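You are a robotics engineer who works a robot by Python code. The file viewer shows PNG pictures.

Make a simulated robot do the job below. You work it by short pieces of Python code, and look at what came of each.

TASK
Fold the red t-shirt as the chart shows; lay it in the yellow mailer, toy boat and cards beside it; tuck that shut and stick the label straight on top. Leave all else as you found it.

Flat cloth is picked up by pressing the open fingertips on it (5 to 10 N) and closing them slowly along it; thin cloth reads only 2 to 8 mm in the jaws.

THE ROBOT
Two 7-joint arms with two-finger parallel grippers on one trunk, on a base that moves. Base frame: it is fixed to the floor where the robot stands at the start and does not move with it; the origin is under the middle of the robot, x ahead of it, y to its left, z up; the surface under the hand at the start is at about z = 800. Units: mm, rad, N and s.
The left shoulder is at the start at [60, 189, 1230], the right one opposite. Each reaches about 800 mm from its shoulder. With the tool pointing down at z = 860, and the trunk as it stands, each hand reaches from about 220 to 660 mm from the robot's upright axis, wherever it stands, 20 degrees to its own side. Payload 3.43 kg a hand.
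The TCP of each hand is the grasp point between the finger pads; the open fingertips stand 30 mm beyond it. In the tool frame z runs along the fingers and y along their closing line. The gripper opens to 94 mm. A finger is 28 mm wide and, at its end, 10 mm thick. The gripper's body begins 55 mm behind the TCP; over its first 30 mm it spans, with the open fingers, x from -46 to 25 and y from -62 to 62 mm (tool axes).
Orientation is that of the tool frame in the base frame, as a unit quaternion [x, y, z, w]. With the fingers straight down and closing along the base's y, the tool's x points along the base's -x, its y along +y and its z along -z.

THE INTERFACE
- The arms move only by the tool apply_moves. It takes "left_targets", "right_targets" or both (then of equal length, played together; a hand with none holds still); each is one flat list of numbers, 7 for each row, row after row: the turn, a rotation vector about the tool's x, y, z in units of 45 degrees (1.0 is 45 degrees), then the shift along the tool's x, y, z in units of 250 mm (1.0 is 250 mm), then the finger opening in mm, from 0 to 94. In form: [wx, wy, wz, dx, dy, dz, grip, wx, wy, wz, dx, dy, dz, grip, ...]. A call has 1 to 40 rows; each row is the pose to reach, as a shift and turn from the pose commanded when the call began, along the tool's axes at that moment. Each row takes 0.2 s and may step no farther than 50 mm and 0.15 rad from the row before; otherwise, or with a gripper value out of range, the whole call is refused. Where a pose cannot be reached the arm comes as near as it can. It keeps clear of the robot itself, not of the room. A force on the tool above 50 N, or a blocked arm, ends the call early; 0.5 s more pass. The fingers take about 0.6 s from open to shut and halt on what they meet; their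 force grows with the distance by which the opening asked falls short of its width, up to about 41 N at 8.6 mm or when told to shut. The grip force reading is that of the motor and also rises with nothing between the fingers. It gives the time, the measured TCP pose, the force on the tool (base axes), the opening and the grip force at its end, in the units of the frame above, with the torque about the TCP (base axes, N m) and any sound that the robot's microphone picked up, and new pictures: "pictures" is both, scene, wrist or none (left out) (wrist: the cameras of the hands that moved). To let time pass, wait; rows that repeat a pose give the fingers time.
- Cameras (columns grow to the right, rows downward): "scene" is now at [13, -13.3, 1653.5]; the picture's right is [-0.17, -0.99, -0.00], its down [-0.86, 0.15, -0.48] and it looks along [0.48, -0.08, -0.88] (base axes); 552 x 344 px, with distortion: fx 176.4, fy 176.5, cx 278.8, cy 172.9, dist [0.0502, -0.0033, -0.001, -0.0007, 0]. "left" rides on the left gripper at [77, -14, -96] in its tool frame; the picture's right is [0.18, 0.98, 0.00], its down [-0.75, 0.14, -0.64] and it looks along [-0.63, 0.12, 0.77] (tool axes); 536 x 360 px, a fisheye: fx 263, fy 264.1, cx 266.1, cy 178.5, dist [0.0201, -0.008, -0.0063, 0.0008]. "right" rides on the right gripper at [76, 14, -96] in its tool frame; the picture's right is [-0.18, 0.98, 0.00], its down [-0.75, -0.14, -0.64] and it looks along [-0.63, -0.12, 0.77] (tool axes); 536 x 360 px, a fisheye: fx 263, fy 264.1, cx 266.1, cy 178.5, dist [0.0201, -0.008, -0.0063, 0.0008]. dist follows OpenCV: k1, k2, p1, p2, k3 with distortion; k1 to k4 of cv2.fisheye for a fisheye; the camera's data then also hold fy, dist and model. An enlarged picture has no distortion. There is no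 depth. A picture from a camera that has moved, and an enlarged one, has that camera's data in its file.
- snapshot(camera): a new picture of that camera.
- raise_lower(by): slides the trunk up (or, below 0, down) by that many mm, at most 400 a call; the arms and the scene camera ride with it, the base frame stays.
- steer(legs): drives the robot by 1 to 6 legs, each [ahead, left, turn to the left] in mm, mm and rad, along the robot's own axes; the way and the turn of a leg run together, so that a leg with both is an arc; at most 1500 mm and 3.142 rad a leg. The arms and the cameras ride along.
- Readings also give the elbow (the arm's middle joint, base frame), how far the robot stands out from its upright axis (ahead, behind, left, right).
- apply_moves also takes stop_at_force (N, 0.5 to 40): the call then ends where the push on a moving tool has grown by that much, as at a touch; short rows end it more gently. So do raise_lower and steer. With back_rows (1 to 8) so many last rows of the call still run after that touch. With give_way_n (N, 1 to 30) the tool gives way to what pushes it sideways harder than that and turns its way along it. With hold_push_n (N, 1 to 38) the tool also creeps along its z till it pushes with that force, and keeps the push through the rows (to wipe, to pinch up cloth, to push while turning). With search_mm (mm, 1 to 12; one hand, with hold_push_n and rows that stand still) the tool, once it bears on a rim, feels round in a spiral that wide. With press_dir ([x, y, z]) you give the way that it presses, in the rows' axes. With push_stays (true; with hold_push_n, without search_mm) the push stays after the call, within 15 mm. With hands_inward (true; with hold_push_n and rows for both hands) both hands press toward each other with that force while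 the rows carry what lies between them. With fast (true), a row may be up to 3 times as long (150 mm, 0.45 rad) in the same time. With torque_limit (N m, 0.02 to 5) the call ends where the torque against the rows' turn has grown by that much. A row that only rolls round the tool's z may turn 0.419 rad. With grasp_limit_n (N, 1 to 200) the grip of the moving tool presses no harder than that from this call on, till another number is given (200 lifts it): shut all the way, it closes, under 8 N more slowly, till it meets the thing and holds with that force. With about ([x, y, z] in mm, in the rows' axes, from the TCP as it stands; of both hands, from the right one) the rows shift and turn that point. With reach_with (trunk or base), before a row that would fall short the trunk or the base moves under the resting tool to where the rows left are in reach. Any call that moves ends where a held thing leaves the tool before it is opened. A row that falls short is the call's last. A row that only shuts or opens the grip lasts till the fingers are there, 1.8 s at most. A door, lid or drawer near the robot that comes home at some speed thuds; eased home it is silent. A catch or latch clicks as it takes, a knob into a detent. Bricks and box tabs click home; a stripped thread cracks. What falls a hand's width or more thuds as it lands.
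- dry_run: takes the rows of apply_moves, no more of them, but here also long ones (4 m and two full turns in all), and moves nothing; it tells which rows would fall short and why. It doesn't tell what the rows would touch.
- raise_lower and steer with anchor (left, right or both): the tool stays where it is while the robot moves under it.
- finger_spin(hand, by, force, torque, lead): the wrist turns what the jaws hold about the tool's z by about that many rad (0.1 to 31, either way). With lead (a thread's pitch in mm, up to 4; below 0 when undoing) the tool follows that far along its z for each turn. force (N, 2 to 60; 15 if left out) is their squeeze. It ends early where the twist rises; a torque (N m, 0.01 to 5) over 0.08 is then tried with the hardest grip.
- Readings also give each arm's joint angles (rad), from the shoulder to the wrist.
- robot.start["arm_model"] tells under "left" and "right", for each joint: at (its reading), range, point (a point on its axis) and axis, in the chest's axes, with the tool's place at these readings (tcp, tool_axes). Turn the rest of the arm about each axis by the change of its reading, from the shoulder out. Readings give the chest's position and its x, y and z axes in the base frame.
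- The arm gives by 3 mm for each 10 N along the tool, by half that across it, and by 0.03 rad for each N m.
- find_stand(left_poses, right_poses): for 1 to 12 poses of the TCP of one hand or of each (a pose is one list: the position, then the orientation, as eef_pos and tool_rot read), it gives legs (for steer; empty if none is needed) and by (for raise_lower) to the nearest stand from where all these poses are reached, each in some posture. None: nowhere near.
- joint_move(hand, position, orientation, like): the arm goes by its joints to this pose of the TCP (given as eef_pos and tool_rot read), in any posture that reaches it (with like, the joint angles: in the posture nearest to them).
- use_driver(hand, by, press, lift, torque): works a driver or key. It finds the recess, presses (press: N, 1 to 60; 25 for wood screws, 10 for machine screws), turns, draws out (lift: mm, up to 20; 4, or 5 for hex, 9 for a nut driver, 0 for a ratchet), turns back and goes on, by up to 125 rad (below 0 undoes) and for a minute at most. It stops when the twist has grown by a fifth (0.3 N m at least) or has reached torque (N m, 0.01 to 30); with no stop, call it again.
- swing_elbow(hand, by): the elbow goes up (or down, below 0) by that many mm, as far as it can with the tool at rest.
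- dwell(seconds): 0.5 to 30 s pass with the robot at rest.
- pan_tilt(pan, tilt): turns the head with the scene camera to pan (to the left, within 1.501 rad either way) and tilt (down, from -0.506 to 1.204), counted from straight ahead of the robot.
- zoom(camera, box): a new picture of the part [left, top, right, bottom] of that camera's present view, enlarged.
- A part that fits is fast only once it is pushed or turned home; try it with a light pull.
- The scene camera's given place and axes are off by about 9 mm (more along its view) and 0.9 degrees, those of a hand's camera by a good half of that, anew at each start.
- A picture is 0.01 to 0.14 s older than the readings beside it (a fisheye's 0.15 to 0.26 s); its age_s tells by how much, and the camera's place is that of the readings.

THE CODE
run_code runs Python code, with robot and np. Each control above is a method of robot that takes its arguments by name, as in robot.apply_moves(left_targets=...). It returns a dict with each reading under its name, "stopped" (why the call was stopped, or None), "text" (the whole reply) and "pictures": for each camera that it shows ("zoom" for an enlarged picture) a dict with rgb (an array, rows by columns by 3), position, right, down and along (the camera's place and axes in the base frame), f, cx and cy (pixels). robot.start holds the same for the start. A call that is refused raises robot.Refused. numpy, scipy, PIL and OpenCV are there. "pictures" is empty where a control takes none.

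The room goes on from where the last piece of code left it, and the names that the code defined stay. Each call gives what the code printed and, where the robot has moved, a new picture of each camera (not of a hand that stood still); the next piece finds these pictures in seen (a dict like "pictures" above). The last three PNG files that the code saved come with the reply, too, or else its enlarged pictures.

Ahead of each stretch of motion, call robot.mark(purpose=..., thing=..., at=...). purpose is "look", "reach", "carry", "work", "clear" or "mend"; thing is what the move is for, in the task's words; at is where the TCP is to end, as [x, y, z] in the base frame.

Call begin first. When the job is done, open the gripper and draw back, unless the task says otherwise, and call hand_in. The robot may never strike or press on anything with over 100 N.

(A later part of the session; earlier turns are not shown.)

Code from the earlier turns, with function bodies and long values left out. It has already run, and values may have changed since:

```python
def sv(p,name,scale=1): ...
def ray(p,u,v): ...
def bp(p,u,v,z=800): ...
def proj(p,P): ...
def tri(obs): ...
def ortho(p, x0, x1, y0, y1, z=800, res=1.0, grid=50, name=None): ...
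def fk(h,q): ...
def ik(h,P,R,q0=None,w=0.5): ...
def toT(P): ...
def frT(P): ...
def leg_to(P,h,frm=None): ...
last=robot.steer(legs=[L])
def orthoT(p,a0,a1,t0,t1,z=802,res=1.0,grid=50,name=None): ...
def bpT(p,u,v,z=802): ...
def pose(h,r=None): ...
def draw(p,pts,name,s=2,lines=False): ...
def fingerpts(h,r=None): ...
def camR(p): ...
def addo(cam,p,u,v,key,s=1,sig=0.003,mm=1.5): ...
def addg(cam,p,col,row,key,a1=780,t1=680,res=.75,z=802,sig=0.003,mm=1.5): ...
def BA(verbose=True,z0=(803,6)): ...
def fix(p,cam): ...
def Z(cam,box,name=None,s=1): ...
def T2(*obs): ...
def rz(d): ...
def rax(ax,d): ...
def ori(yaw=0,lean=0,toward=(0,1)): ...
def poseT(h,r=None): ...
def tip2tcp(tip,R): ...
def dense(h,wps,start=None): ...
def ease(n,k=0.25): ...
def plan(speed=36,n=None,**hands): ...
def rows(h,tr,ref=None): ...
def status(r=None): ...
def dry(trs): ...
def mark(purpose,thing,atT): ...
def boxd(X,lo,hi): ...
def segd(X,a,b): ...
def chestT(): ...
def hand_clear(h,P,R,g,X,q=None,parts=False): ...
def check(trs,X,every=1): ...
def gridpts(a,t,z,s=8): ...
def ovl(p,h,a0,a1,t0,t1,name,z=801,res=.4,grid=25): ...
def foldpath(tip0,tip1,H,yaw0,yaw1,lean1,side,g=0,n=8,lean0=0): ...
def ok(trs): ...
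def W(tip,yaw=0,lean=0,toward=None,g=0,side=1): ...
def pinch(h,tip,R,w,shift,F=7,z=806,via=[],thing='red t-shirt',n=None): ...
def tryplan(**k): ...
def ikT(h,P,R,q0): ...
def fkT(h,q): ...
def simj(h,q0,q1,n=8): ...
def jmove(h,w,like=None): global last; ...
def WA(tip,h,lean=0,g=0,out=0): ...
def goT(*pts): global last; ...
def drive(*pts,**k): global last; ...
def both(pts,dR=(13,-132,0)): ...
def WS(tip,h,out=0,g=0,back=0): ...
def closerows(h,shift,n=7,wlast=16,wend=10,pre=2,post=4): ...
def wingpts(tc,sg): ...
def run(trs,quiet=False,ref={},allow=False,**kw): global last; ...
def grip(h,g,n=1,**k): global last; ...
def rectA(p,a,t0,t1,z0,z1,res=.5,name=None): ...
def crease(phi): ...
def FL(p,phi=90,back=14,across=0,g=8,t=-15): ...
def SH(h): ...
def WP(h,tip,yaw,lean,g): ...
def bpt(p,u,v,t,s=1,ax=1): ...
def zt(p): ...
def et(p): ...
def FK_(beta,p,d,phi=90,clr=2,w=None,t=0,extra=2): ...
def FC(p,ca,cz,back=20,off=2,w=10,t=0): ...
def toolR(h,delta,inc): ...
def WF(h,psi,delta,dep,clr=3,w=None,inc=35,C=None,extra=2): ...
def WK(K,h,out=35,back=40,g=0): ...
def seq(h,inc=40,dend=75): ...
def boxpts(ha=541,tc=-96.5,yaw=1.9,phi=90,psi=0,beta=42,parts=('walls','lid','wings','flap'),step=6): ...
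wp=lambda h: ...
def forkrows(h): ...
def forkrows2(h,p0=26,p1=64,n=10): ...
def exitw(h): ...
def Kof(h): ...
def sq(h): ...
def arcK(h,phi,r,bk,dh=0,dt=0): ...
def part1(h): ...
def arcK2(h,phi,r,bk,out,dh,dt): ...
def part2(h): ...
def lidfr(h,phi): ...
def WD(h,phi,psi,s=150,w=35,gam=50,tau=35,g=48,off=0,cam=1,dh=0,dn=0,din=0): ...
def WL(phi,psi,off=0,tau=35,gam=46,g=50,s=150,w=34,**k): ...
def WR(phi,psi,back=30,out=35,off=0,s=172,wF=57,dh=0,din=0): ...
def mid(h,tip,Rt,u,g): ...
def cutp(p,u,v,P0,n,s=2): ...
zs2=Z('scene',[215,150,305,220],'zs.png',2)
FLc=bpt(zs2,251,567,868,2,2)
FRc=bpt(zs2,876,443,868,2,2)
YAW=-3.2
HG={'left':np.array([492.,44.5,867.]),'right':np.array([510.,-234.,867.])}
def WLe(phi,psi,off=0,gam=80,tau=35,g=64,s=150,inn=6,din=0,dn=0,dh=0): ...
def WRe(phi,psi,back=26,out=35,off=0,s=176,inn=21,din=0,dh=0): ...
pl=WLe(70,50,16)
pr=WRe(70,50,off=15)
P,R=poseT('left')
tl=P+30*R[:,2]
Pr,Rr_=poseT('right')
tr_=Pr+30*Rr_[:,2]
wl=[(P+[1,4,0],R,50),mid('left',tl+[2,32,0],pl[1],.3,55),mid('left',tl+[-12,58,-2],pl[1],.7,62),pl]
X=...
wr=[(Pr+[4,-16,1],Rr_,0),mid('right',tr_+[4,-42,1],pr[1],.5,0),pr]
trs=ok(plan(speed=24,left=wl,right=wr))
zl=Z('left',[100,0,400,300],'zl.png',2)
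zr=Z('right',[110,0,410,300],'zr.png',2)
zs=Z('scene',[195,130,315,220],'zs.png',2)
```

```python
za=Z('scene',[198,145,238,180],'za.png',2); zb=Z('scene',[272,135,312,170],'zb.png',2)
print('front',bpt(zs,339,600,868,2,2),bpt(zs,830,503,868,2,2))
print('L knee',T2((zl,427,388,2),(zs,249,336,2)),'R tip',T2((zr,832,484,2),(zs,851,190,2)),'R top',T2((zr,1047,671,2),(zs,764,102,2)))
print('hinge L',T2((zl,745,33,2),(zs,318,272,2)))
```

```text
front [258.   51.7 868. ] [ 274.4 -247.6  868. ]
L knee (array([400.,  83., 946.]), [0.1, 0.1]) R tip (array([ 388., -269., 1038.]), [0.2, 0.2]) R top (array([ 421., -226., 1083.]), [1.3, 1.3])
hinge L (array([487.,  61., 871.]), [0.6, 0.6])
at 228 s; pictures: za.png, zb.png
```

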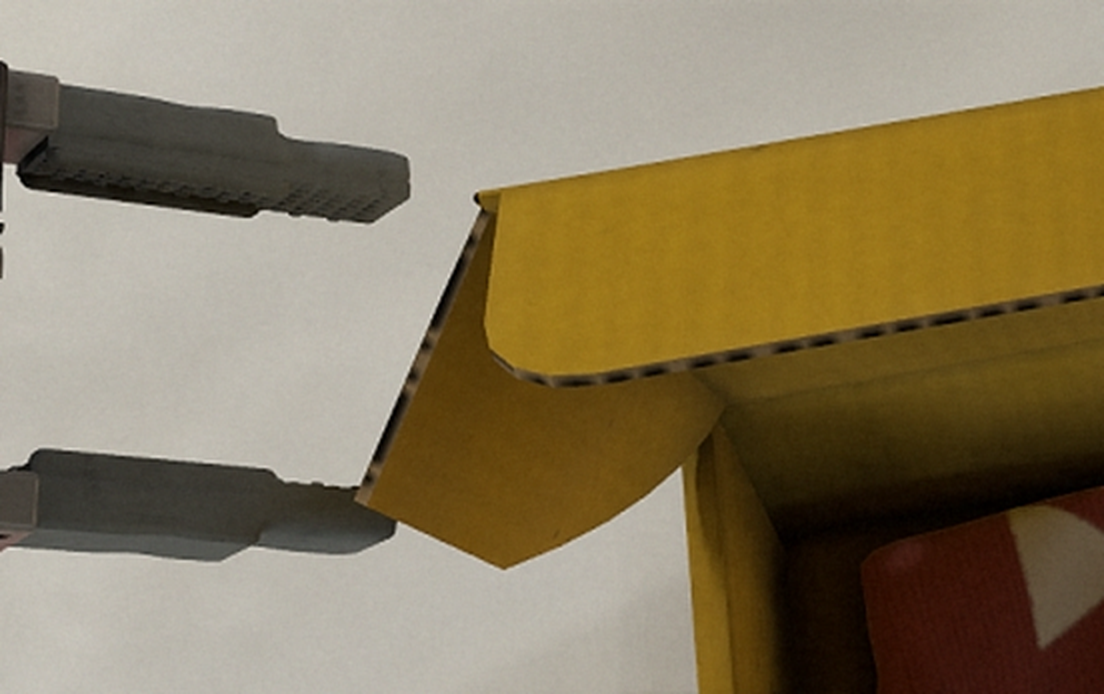

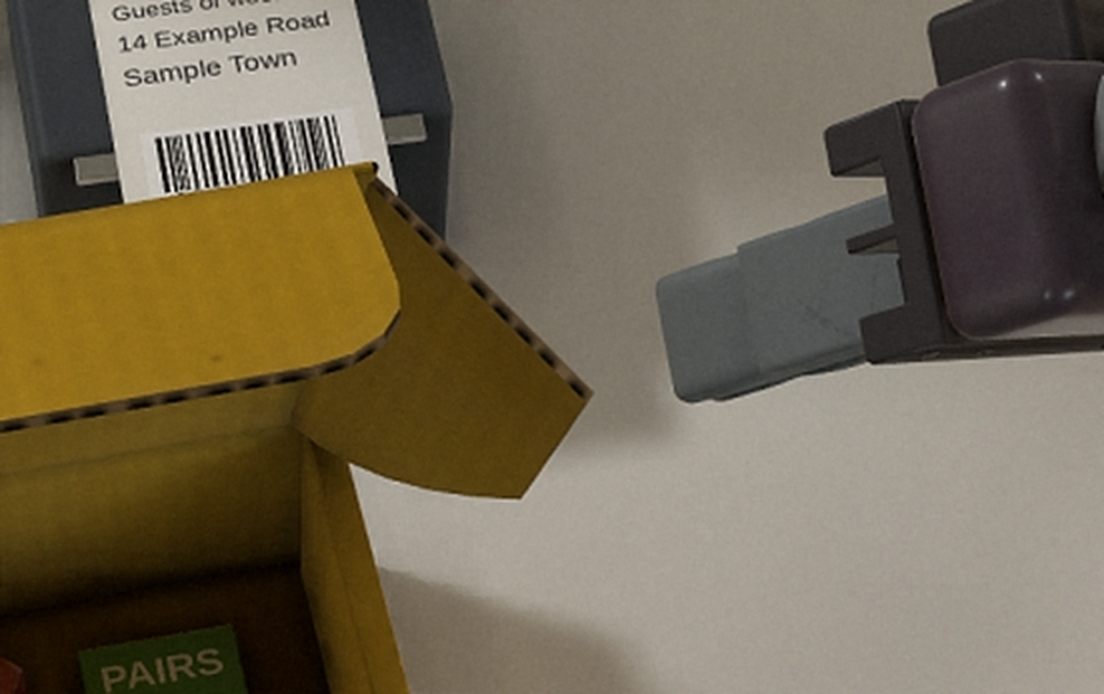

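```python
YAW=-3.1
HG={'left':np.array([488.5,52.5,867.]),'right':np.array([503.5,-223.,867.])}
def lc(h,X,phi=68.5):
    us,un,ui=lidfr(h,phi); d=np.array(X)-HG[h]; return np.array([d@us,d@un,d@ui]).round(1)
print('L tip',lc('left',bpt(za,355,499,1038,2,2)),'knee',lc('left',bpt(za,504,569,945,2,2)),lc('left',[400,83,946]),'top',lc('left',bpt(za,475,197,1083,2,2)))
print('R tip',lc('right',bpt(zb,593,392,1038,2,2)),'knee',lc('right',bpt(zb,521,498,945,2,2)),'top',lc('right',bpt(zb,377,164,1083,2,2)))
K,F=Kof('right'); print('R finger told',lc('right',K),lc('right',F),'seen',lc('right',bpt(zb,655,279,K[2],2,2)),lc('right',bpt(zb,676,402,F[2],2,2)))
P,R=poseT('left'); g=last['left_grip_width']
for nm,y in(('A pad',g/2),('A back',g/2+10),('B pad',-g/2),('B back',-g/2-10)):
    X=P+R@np.array([-14,y,30]); print(nm,X.round(1),lc('left',X))
for nm,u,v,z in(('upper back',410,155,1017),('upper pad',409,198,1014),('lower back',398,536,991)):
    print(nm,lc('left',bpt(za,u,v,z,2,2)))
```

```text
L tip [203.4 -49.7 -38.7] knee [104.4 -52.2 -36. ] [105.3 -51.7 -35.2] top [ 2.322e+02 -1.000e-01  4.000e-01]
R tip [202.4 -47.2 -39.9] knee [103.4 -49.7 -38.1] top [231.6   1.3   0.7]
R finger told [174.7 -16.4 -67.1] [172.2 -44.2 -67. ] seen [175.7 -19.1 -64.2] [173.2 -46.7 -63.8]
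A pad [ 458.1   85.1 1014.5] [147.7  27.5 -34.2]
A back [ 467.5   84.  1017.9] [147.4  37.4 -32.6]
B pad [397.4  92.7 992.7] [149.5 -36.6 -45. ]
B back [388.   93.8 989.4] [149.8 -46.4 -46.7]
upper back [147.3  35.3 -32.1]
upper pad [147.9  25.6 -33.5]
lower back [152.7 -49.3 -45.2]
at 228 s; pictures: none, as the robot has not moved
```

```python
us,un,ui=lidfr('left',68.5); HG['left']=HG['left']+2*un
us,un,ui=lidfr('right',68.5); HG['right']=HG['right']+2.6*un-3*ui
PH=68.5
L=[WLe(PH,53,o,inn=5.5) for o in(8,5,2)]+[WLe(PH,p,inn=5.5,din=d) for p,d in((54,0),(60,0),(66,0),(73,0),(80,0),(86,.3),(91,.6),(93.5,.6))]
Rr=[WRe(PH,50.5,off=o,inn=22.4) for o in(19,10,3)]+[WRe(PH,p,inn=22.4,din=d) for p,d in((52,0),(58,0),(65,0),(72,0),(79,0),(85,.3),(90,.6),(93.5,.6))]
print([lc('left',x[0]+30*x[1][:,2]) for x in L]); print(lc('left',poseT('left')[0]+30*poseT('left')[1][:,2]))
trs=ok({'left':L,'right':Rr})
mark('work',"mailer's side wings",trs['left'][-1][0])
r=run(trs,pictures='both',allow=True)
zl=Z('left',[100,0,400,300],'zl.png',2); zr=Z('right',[110,0,410,300],'zr.png',2); zs=Z('scene',[205,135,305,215],'zs.png',2)
```

```text
[array([138.5, -12. , -47.3]), array([138.5, -12. , -44.3]), array([138.5, -12. , -41.3]), array([138.5, -12.6, -38.4]), array([138.5, -16.2, -32.9]), array([138.5, -19.2, -27. ]), array([138.5, -21.9, -19.8]), array([138.5, -23.7, -12.3]), array([138.5, -24.5,  -6.1]), array([138.5, -24.6,  -0.7]), array([138.5, -24.5,   1.8])]
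[137.1  -5.5 -47.5]
left tcp [ 413.1   71.4 1005.6] tip [416.7  47.5 987.9] z [ 0.12 -0.8  -0.59] F [ 0.2  2.2 -0.3] w 65.0 gf 0.5
right tcp [ 384.5 -255.3 1027.7] tip [ 394.2 -237.6 1005.5] z [ 0.32  0.59 -0.74] F [-0.  -2.4  0.1] w 0.0 gf 0.1
stopped None t 230.5 chest [ -28. -132. 1234.]
["left joints allow a turn about the tool's z of: [2.967, -3.142]", "right joints allow a turn about the tool's z of: [5.061, -1.571]", 'stops so far: 1, the hardest at 71 N']
at 231 s; pictures: scene, right, left, zl.png, zr.png, zs.png
```

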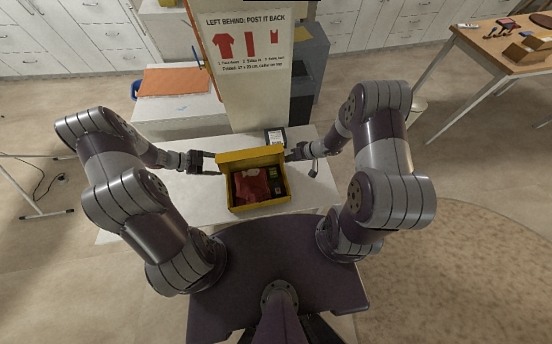

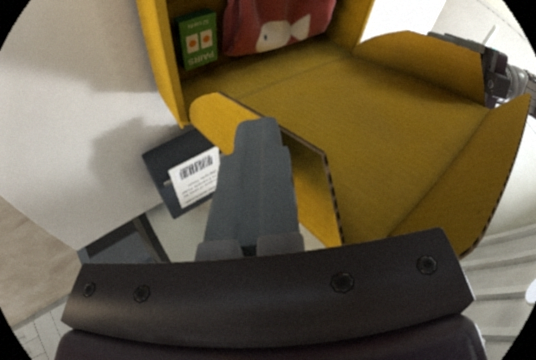

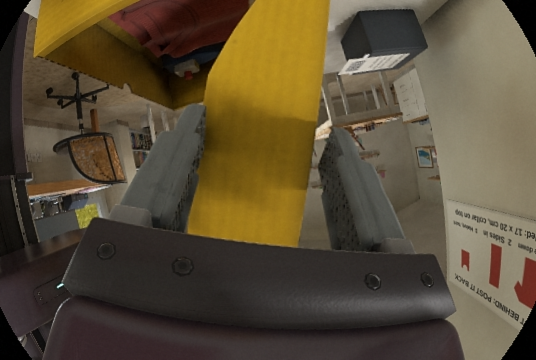

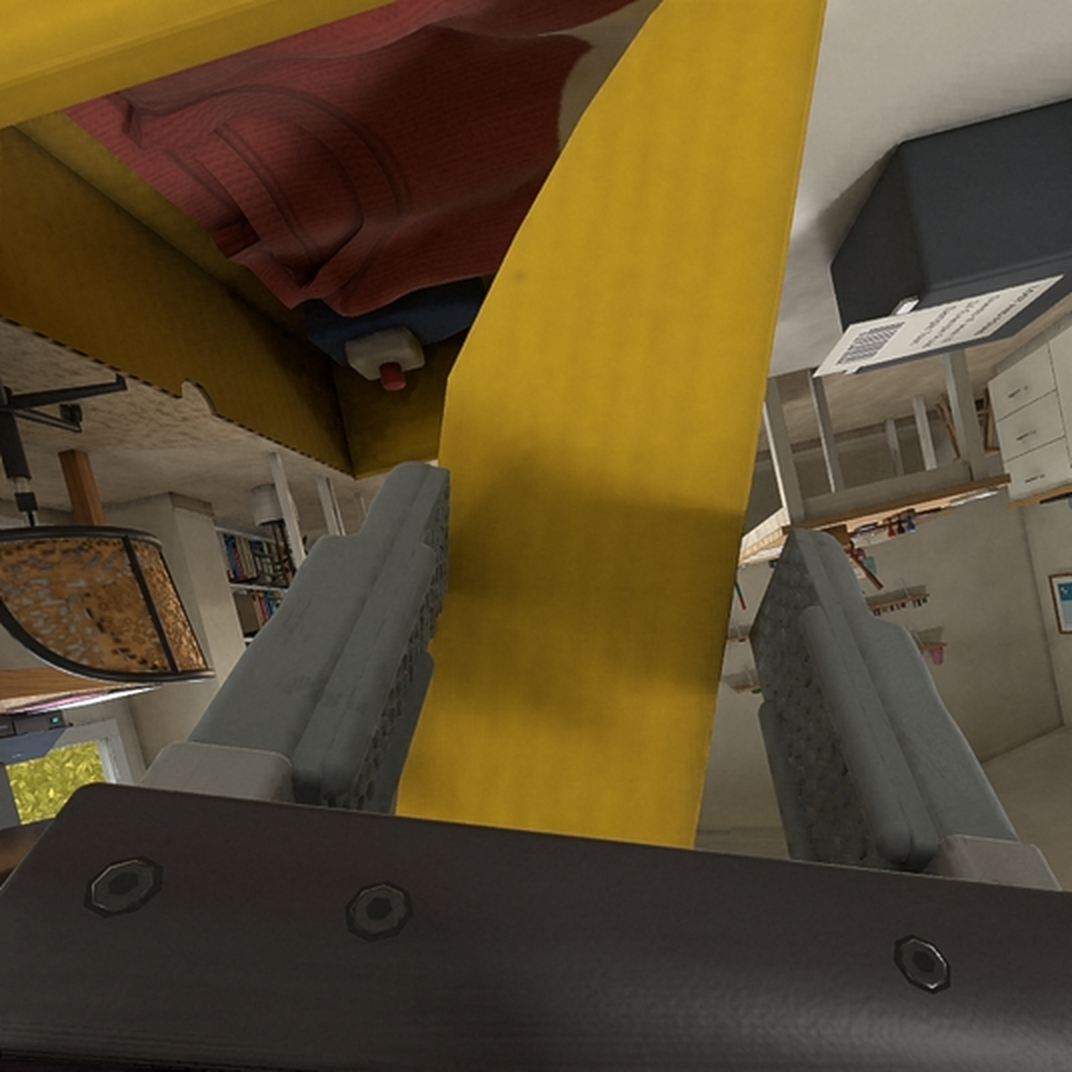

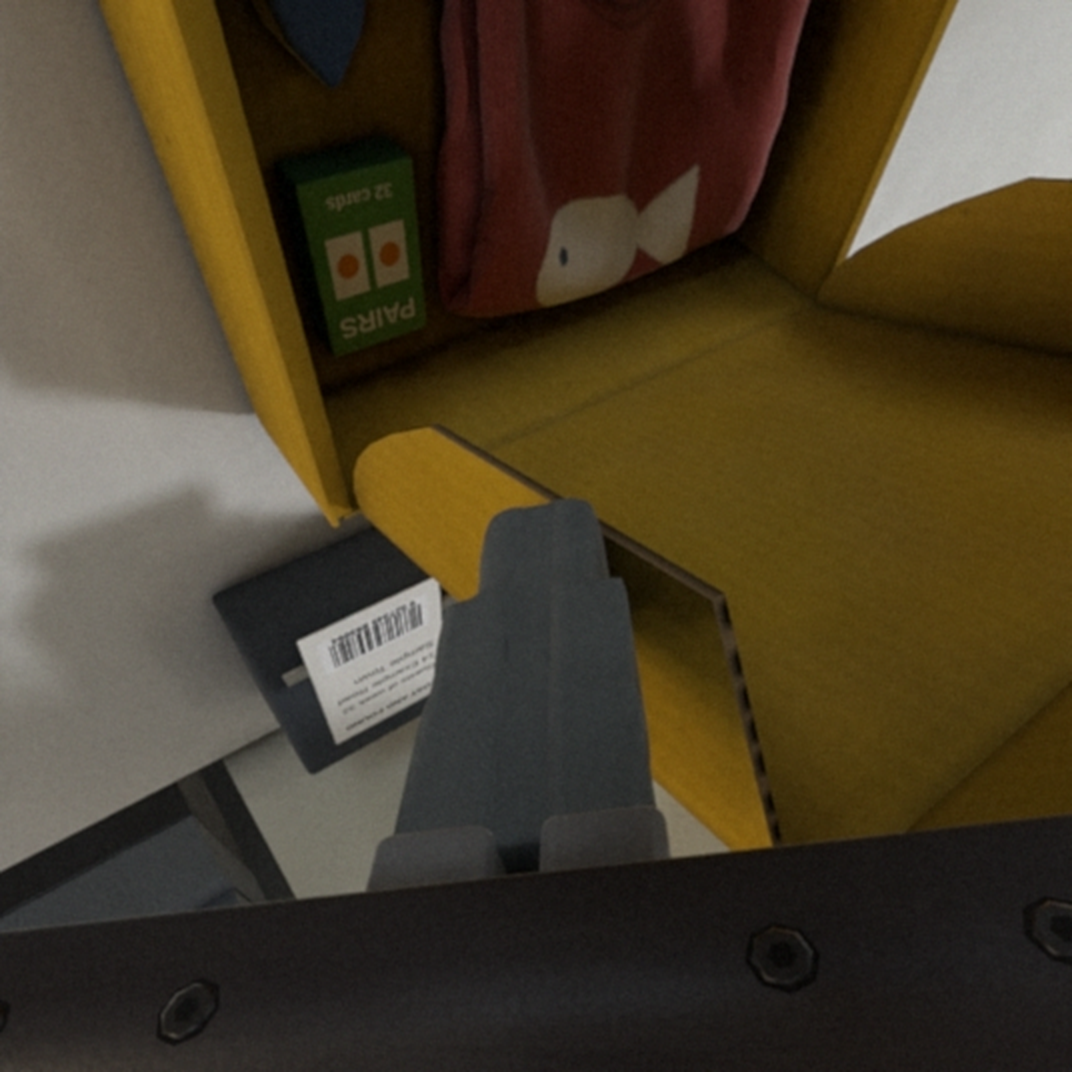

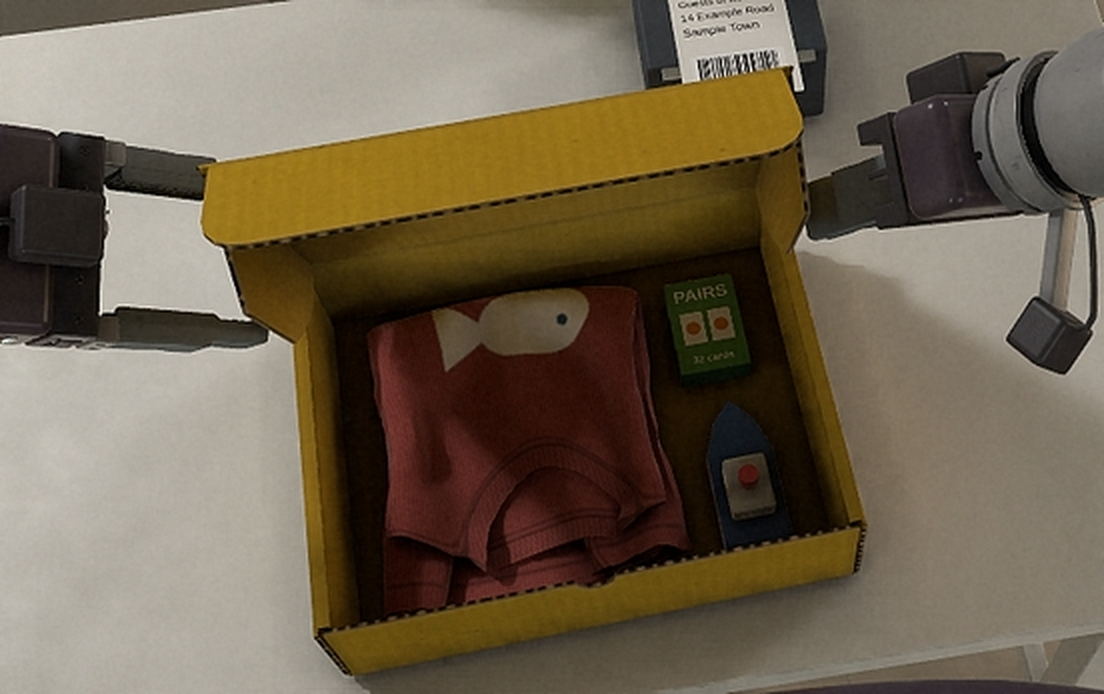

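```python
print('front',bpt(zs,315,632,868,2,2),bpt(zs,864,521,868,2,2))
k=T2((zl,449,377,2),(zs,296,342,2)); t=T2((zr,720,596,2),(zs,808,216,2)); print(k,t)
print('L knee',lc('left',k[0]),'L tip',lc('left',bpt(zs,243,309,1034,2,2)),'top',lc('left',bpt(zs,199,167,1083,2,2)))
print('R tip',lc('right',t[0]),lc('right',bpt(zs,808,216,1034,2,2)),'top',lc('right',bpt(zs,792,67,1083,2,2)))
K,F=Kof('right'); print('R finger told',lc('right',K),lc('right',F))
P,R=poseT('left'); g=last['left_grip_width']
for nm,y in(('A pad',g/2),('B pad',-g/2),('B back',-g/2-10)):
    X=P+R@np.array([-14,y,30]); print(nm,X.round(1),lc('left',X))
us,un,ui=lidfr('left',68.5)
for u,v in[(449,377),(439,460),(824,0),(770,330),(722,650),(696,840)]:
    print((u,v),lc('left',cutp(zl,u,v,HG['left']+1.5*ui,ui)))
```

```text
front [257.3  51.1 868. ] [ 275.1 -246.9  868. ]
(array([392.,  41., 941.]), [0.0, 0.0]) (array([ 372., -228., 1035.]), [2.2, 2.2])
L knee [104.4 -65.1   6.3] L tip [202.8 -61.3   4. ] top [231.    0.9   0.8]
R tip [204.5 -63.5   5.1] [204.  -64.9   6.7] top [230.6   1.3   4.3]
R finger told [175.9 -40.5   2.5] [173.8 -68.5   2.5]
A pad [ 441.8   35.2 1009.6] [150.2   6.   14.8]
B pad [381.6  43.2 986.4] [150.3 -58.    3.5]
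B back [372.4  44.4 982.8] [150.4 -67.8   1.8]
(449, 377) [106.1 -63.5   1.5]
(439, 460) [122.7 -63.2   1.5]
(824, 0) [28.4 -2.1  1.5]
(770, 330) [88.7 -1.5  1.5]
(722, 650) [ 1.517e+02 -1.000e-01  1.500e+00]
(696, 840) [191.3   1.2   1.5]
at 231 s; pictures: none, as the robot has not moved
```

```python
def WLs(phi,gam,nA=0,inB=3.6,tau=35,g=64,s=150,gr=None):
    us,un,ui=lidfr('left',phi); ga,ta=np.radians([gam,tau])
    u=-np.cos(ga)*un+np.sin(ga)*ui; yu=np.sin(ga)*un+np.cos(ga)*ui
    z=np.cos(ta)*u-np.sin(ta)*us; xl=np.cos(ta)*us+np.sin(ta)*u; x=-xl
    R=np.stack([x,np.cross(z,x),z],1)
    B=HG['left']+s*us+(nA-(g+1)*np.sin(ga))*un+inB*ui
    return (B+(g+1)/2*yu-14*xl-30*z,R,g if gr is None else gr)
n=11; U=ease(n)
L=[WLs(68.5-20.5*u**1.4,80-36*u,nA=6*max(0,1-u*2.2),inB=3.9+.4*u) for u in U]
Rr=[WRe(68.5-20.5*u**1.4,93.5,26-5*u,inn=22.4,din=.6) for u in U]
trs=ok({'left':L,'right':Rr})
mark('work',"mailer's lid",trs['left'][-1][0])
r=run(trs,pictures='both',allow=True)
zl=Z('left',[100,0,400,300],'zl.png',2); zr=Z('right',[110,0,410,300],'zr.png',2); zs=Z('scene',[205,135,305,215],'zs.png',2)
```

```text
left tcp [387.3  42.4 984.1] tip [386.5  25.2 959.5] z [-0.03 -0.57 -0.82] F [1.2 3.2 1.2] w 62.7 gf 0.9
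right tcp [ 339.4 -257.4  983.7] tip [ 347.2 -239.6  960.8] z [ 0.26  0.59 -0.76] F [-1.1 -2.2  1.2] w 0.0 gf 0.3
stopped None t 233.3 chest [ -29. -132. 1234.]
["left joints allow a turn about the tool's z of: [2.618, -3.491]", "right joints allow a turn about the tool's z of: [5.236, -1.396]", 'stops so far: 1, the hardest at 71 N']
at 233 s; pictures: scene, right, left, zl.png, zr.png, zs.png
```

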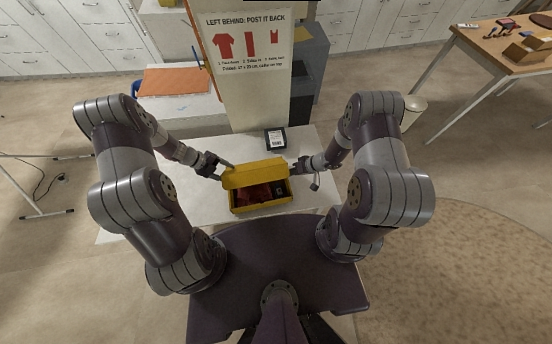

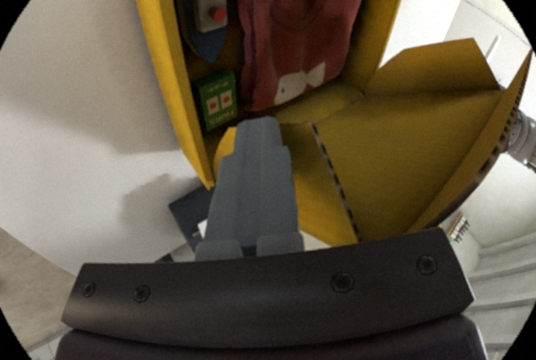

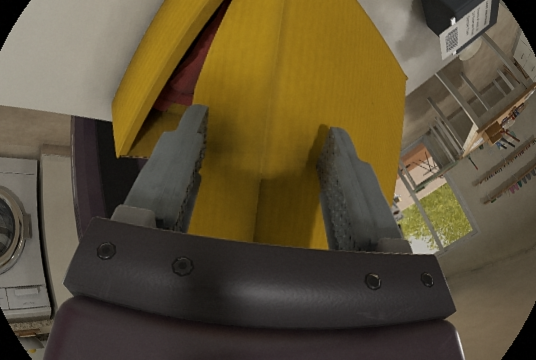

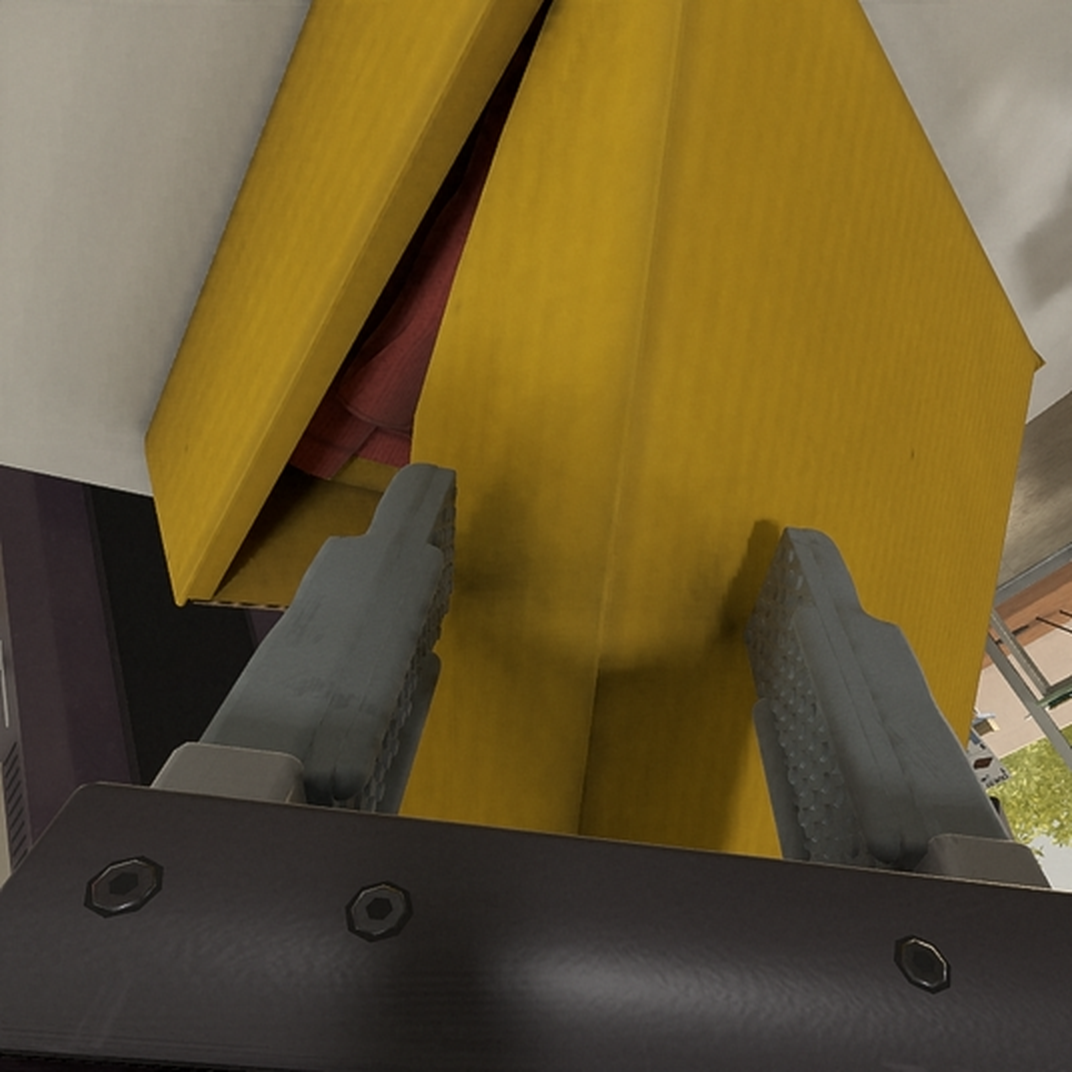

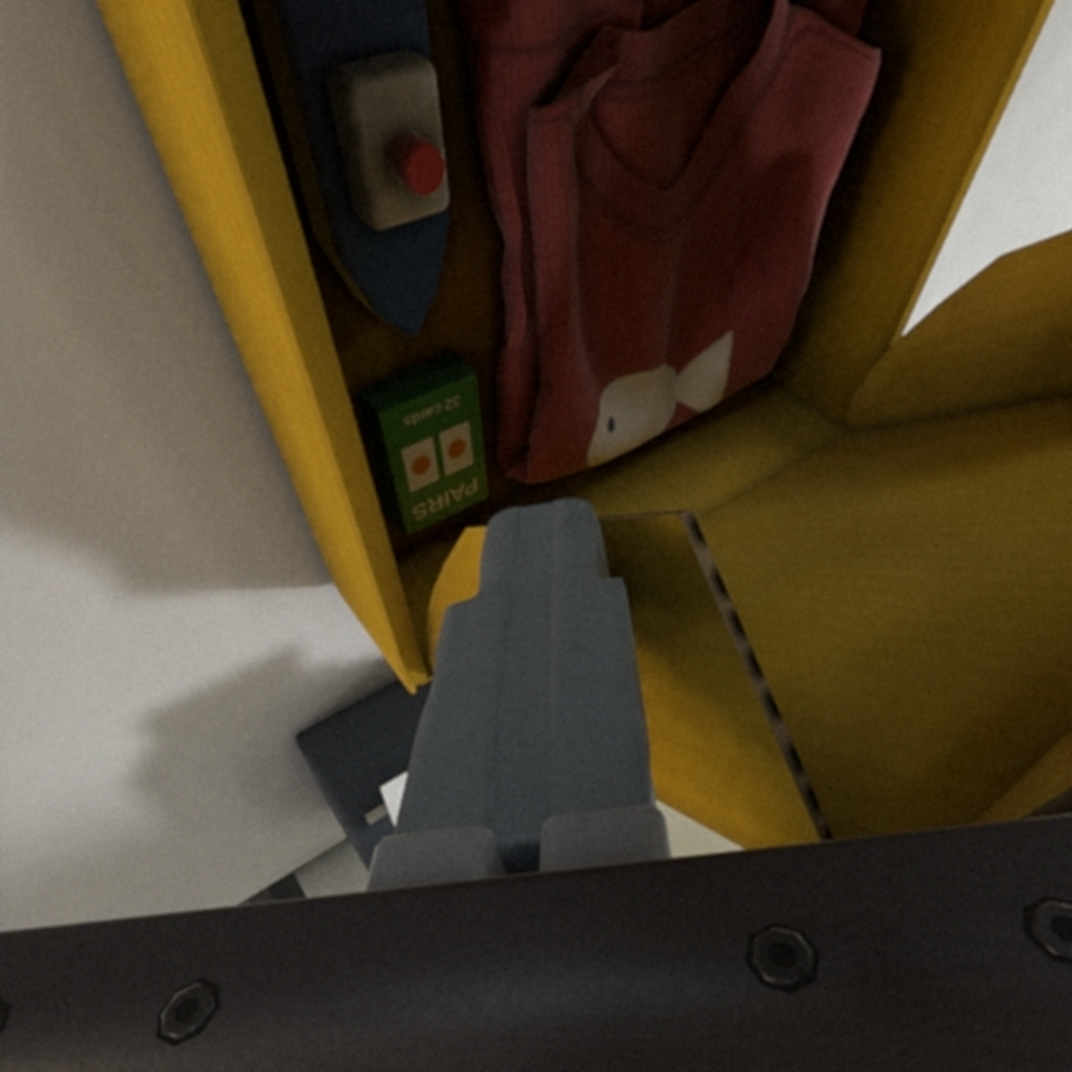

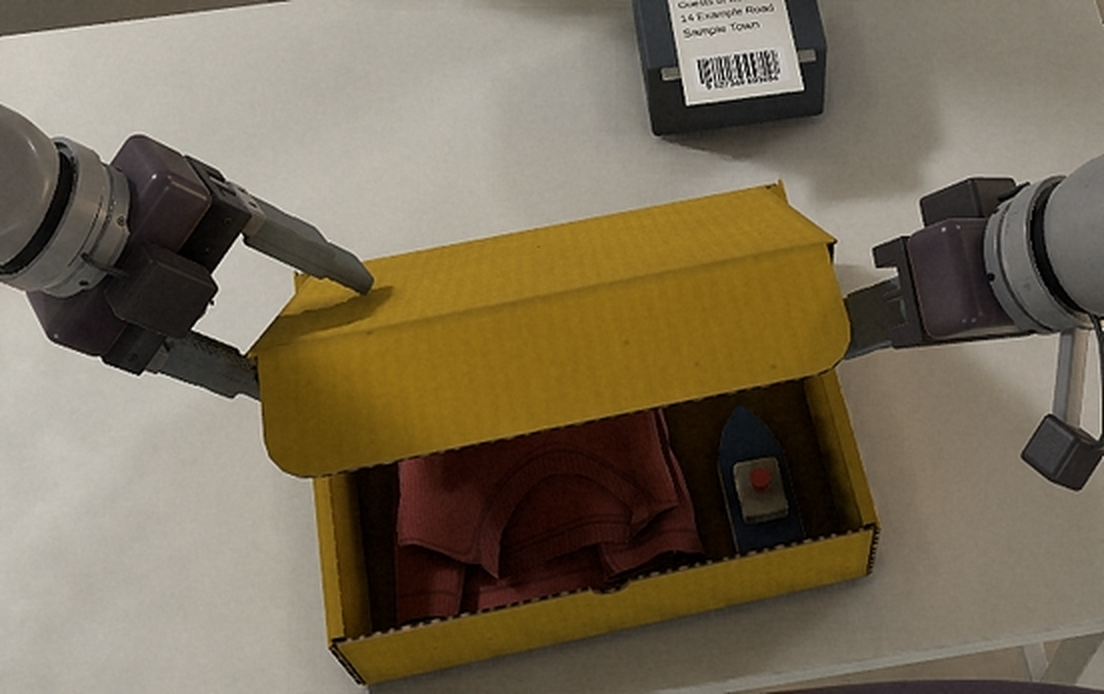

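```python
fl=bpt(zs,329,643,868,2,2); fr=bpt(zs,879,524,868,2,2); yw=np.degrees(np.arctan2(fl[0]-fr[0],fl[1]-fr[1])); print('front',fl,fr,yw)
print('back outer',bpt(zs,296,273,870,2,2),bpt(zs,781,181,870,2,2))
for ph in(47,49,51):
    z=867+232*np.sin(np.radians(ph)); print(ph,bpt(zs,246,354,z,2,2),bpt(zs,836,242,z,2,2))
YAW=yw; ey=rz(-YAW)@[0,1,0]; ea=rz(-YAW)@[1,0,0]; cf=(fl+fr)/2; ch=cf+230.5*ea; print('hinge centre',ch)
def bx(X): d=np.array(X)-ch; return np.array([d@ea,d@ey,X[2]]).round(1)
P,R=poseT('left'); g=last['left_grip_width']
for nm,y in(('A pad',g/2),('B pad',-g/2)):
    X=P+R@np.array([-14,y,30]); print(nm,X.round(1),bx(X))
print('right K,F',[bx(x) for x in Kof('right')])
print('L knee',bx(T2((zl,415,412,2),(zr,1003,256,2))[0]),T2((zl,415,412,2),(zr,1003,256,2))[1])
print('L wall inner top',bx(bpt(zl,213,598,870,2,2)),bx(bpt(zl,400,268,870,2,2)),'outer',bx(bpt(zl,178,603,870,2,2)))
print('R wall inner top',bx(bpt(zr,232,0,870,2,2)),bx(bpt(zr,400,570,870,2,2)))
for z in (895,900,905): print('knees',z,bx(bpt(zl,415,412,z,2,2)),bx(bpt(zr,466,527,z,2,2)))
print('R tip',[bx(bpt(zr,686,513,z,2,2)) for z in(975,980)])
```

```text
front [250.  44. 868.] [ 272.  -254.6  868. ] -4.213776743136469
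back outer [479.4  58.4 870. ] [ 501.1 -237.2  870. ]
47 [ 333.7   39.4 1036.7] [ 352.4 -236.7 1036.7]
49 [ 330.6   37.8 1042.1] [ 349.1 -235.9 1042.1]
51 [ 327.6   36.3 1047.3] [ 346.  -235.1 1047.3]
hinge centre [490.87692123 -88.36332128 868.        ]
A pad [392.   -2.7 978.8] [-92.3  92.7 978.8]
B pad [357.6  40.8 949.5] [-123.4  138.6  949.5]
right K,F [array([-143.2, -132.4,  971.3]), array([-169.3, -131.9,  961.2])]
L knee [-114.1  137.1  903. ] [1.2, 1.2]
L wall inner top [-233.3  139.1  870. ] [-101.1  138.6  870. ] outer [-237.6  148.4  870. ]
R wall inner top [-218.7 -143.   870. ] [ -67.9 -140.1  870. ]
knees 895 [-120.1  132.1  895. ] [-101.2 -124.5  895. ]
knees 900 [-116.6  135.8  900. ] [-106.8 -127.   900. ]
knees 905 [-113.1  139.4  905. ] [-112.5 -129.5  905. ]
R tip [array([-170.1, -121.4,  975. ]), array([-177.6, -127.6,  980. ])]
at 233 s; pictures: none, as the robot has not moved
```

```python
HG['left']=np.r_[(ch+138*ey+2*ea)[:2],867.]; HG['right']=np.r_[(ch-141*ey+3*ea)[:2],867.]
P,R=poseT('left'); g=last['left_grip_width']
A=P+R@np.array([-14,g/2,30]); B=P+R@np.array([-14,-g/2,30]); K=Kof('right')[0]
cA,cB,cK=lc('left',A,49.3),lc('left',B,49.3),lc('right',K,49.3); print(cA,cB,cK)
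def WLc(phi,tau,din=0,gam=44,g=62.7,nA=None,s=None,inA=None,gr=None):
    us,un,ui=lidfr('left',phi); ga,ta=np.radians([gam,tau])
    u=-np.cos(ga)*un+np.sin(ga)*ui; yu=np.sin(ga)*un+np.cos(ga)*ui
    z=np.cos(ta)*u-np.sin(ta)*us; xl=np.cos(ta)*us+np.sin(ta)*u; x=-xl
    R=np.stack([x,np.cross(z,x),z],1)
    A=HG['left']+(cA[0] if s is None else s)*us+(cA[1] if nA is None else nA)*un+((cA[2] if inA is None else inA)+din)*ui
    return (A-g/2*yu-14*xl-30*z,R,64 if gr is None else gr)
def WRc(phi,back,din=0):
    us,un,ui=lidfr('right',phi); K=HG['right']+cK[0]*us+cK[1]*un+(cK[2]+din)*ui
    P,R,g=WK(K,'right',35,back,0); Ry=rz(-YAW); return (K+Ry@(P-K),Ry@R,g)
U=ease(10)
L=[WLc(49.3-24.3*u,35-8*u,din=2*min(1,3*u)) for u in U]; Rr=[WRc(49.3-24.3*u,21-9*u) for u in U]
print(L[0][0]-P,Rr[0][0]-poseT('right')[0])
trs=ok({'left':L,'right':Rr})
check(trs,boxpts(491,-88.4,YAW,parts=('walls',),step=3),2)
```

```text
[146.3   1.5  45.3] [144.3 -41.3  -0.6] [174.4 -42.8   8.6]
[-2.98817769 -0.55450437 -1.66191785] [-1.25244207 -0.44244004 -2.35125002]
left [(59, 'f2'), (47, 'f2'), (33, 'f2'), (20, 'f2'), (12, 'f2')] q [ 0.35  0.54  0.89  1.62 -1.73 -0.7  -1.3 ]
right [(73, 'f2'), (57, 'f2'), (41, 'f2'), (24, 'f2'), (15, 'f2')] q [ 0.23  0.39  1.16  1.57  1.51  0.64 -1.87]
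at 233 s; pictures: scene
```

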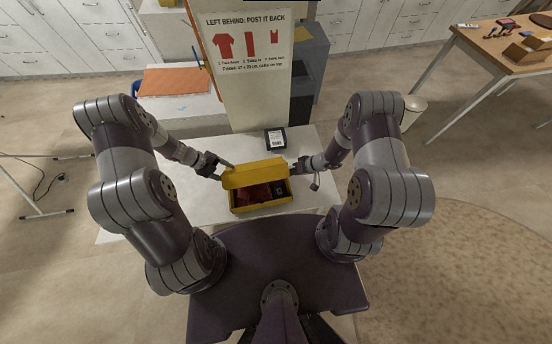

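```python
mark('work',"mailer's lid",trs['left'][-1][0])
r=run(trs,pictures='both',allow=True)
zl=Z('left',[100,0,400,300],'zl.png',2); zr=Z('right',[110,0,410,300],'zr.png',2); zs=Z('scene',[205,145,310,225],'zs.png',2)
```

```text
left tcp [351.8  37.9 933.1] tip [357.5  19.6 910. ] z [ 0.19 -0.61 -0.77] F [1.  1.6 3.1] w 62.7 gf 1.5
right tcp [ 312.6 -260.7  917.4] tip [ 316.5 -243.2  893.3] z [ 0.13  0.58 -0.8 ] F [-0.8 -2.  -0.5] w 0.0 gf 0.3
stopped None t 235.8 chest [ -29. -132. 1234.]
["left joints allow a turn about the tool's z of: [2.094, -4.538]", "right joints allow a turn about the tool's z of: [5.236, -1.396]", 'stops so far: 1, the hardest at 71 N']
at 236 s; pictures: scene, right, left, zl.png, zr.png, zs.png
```

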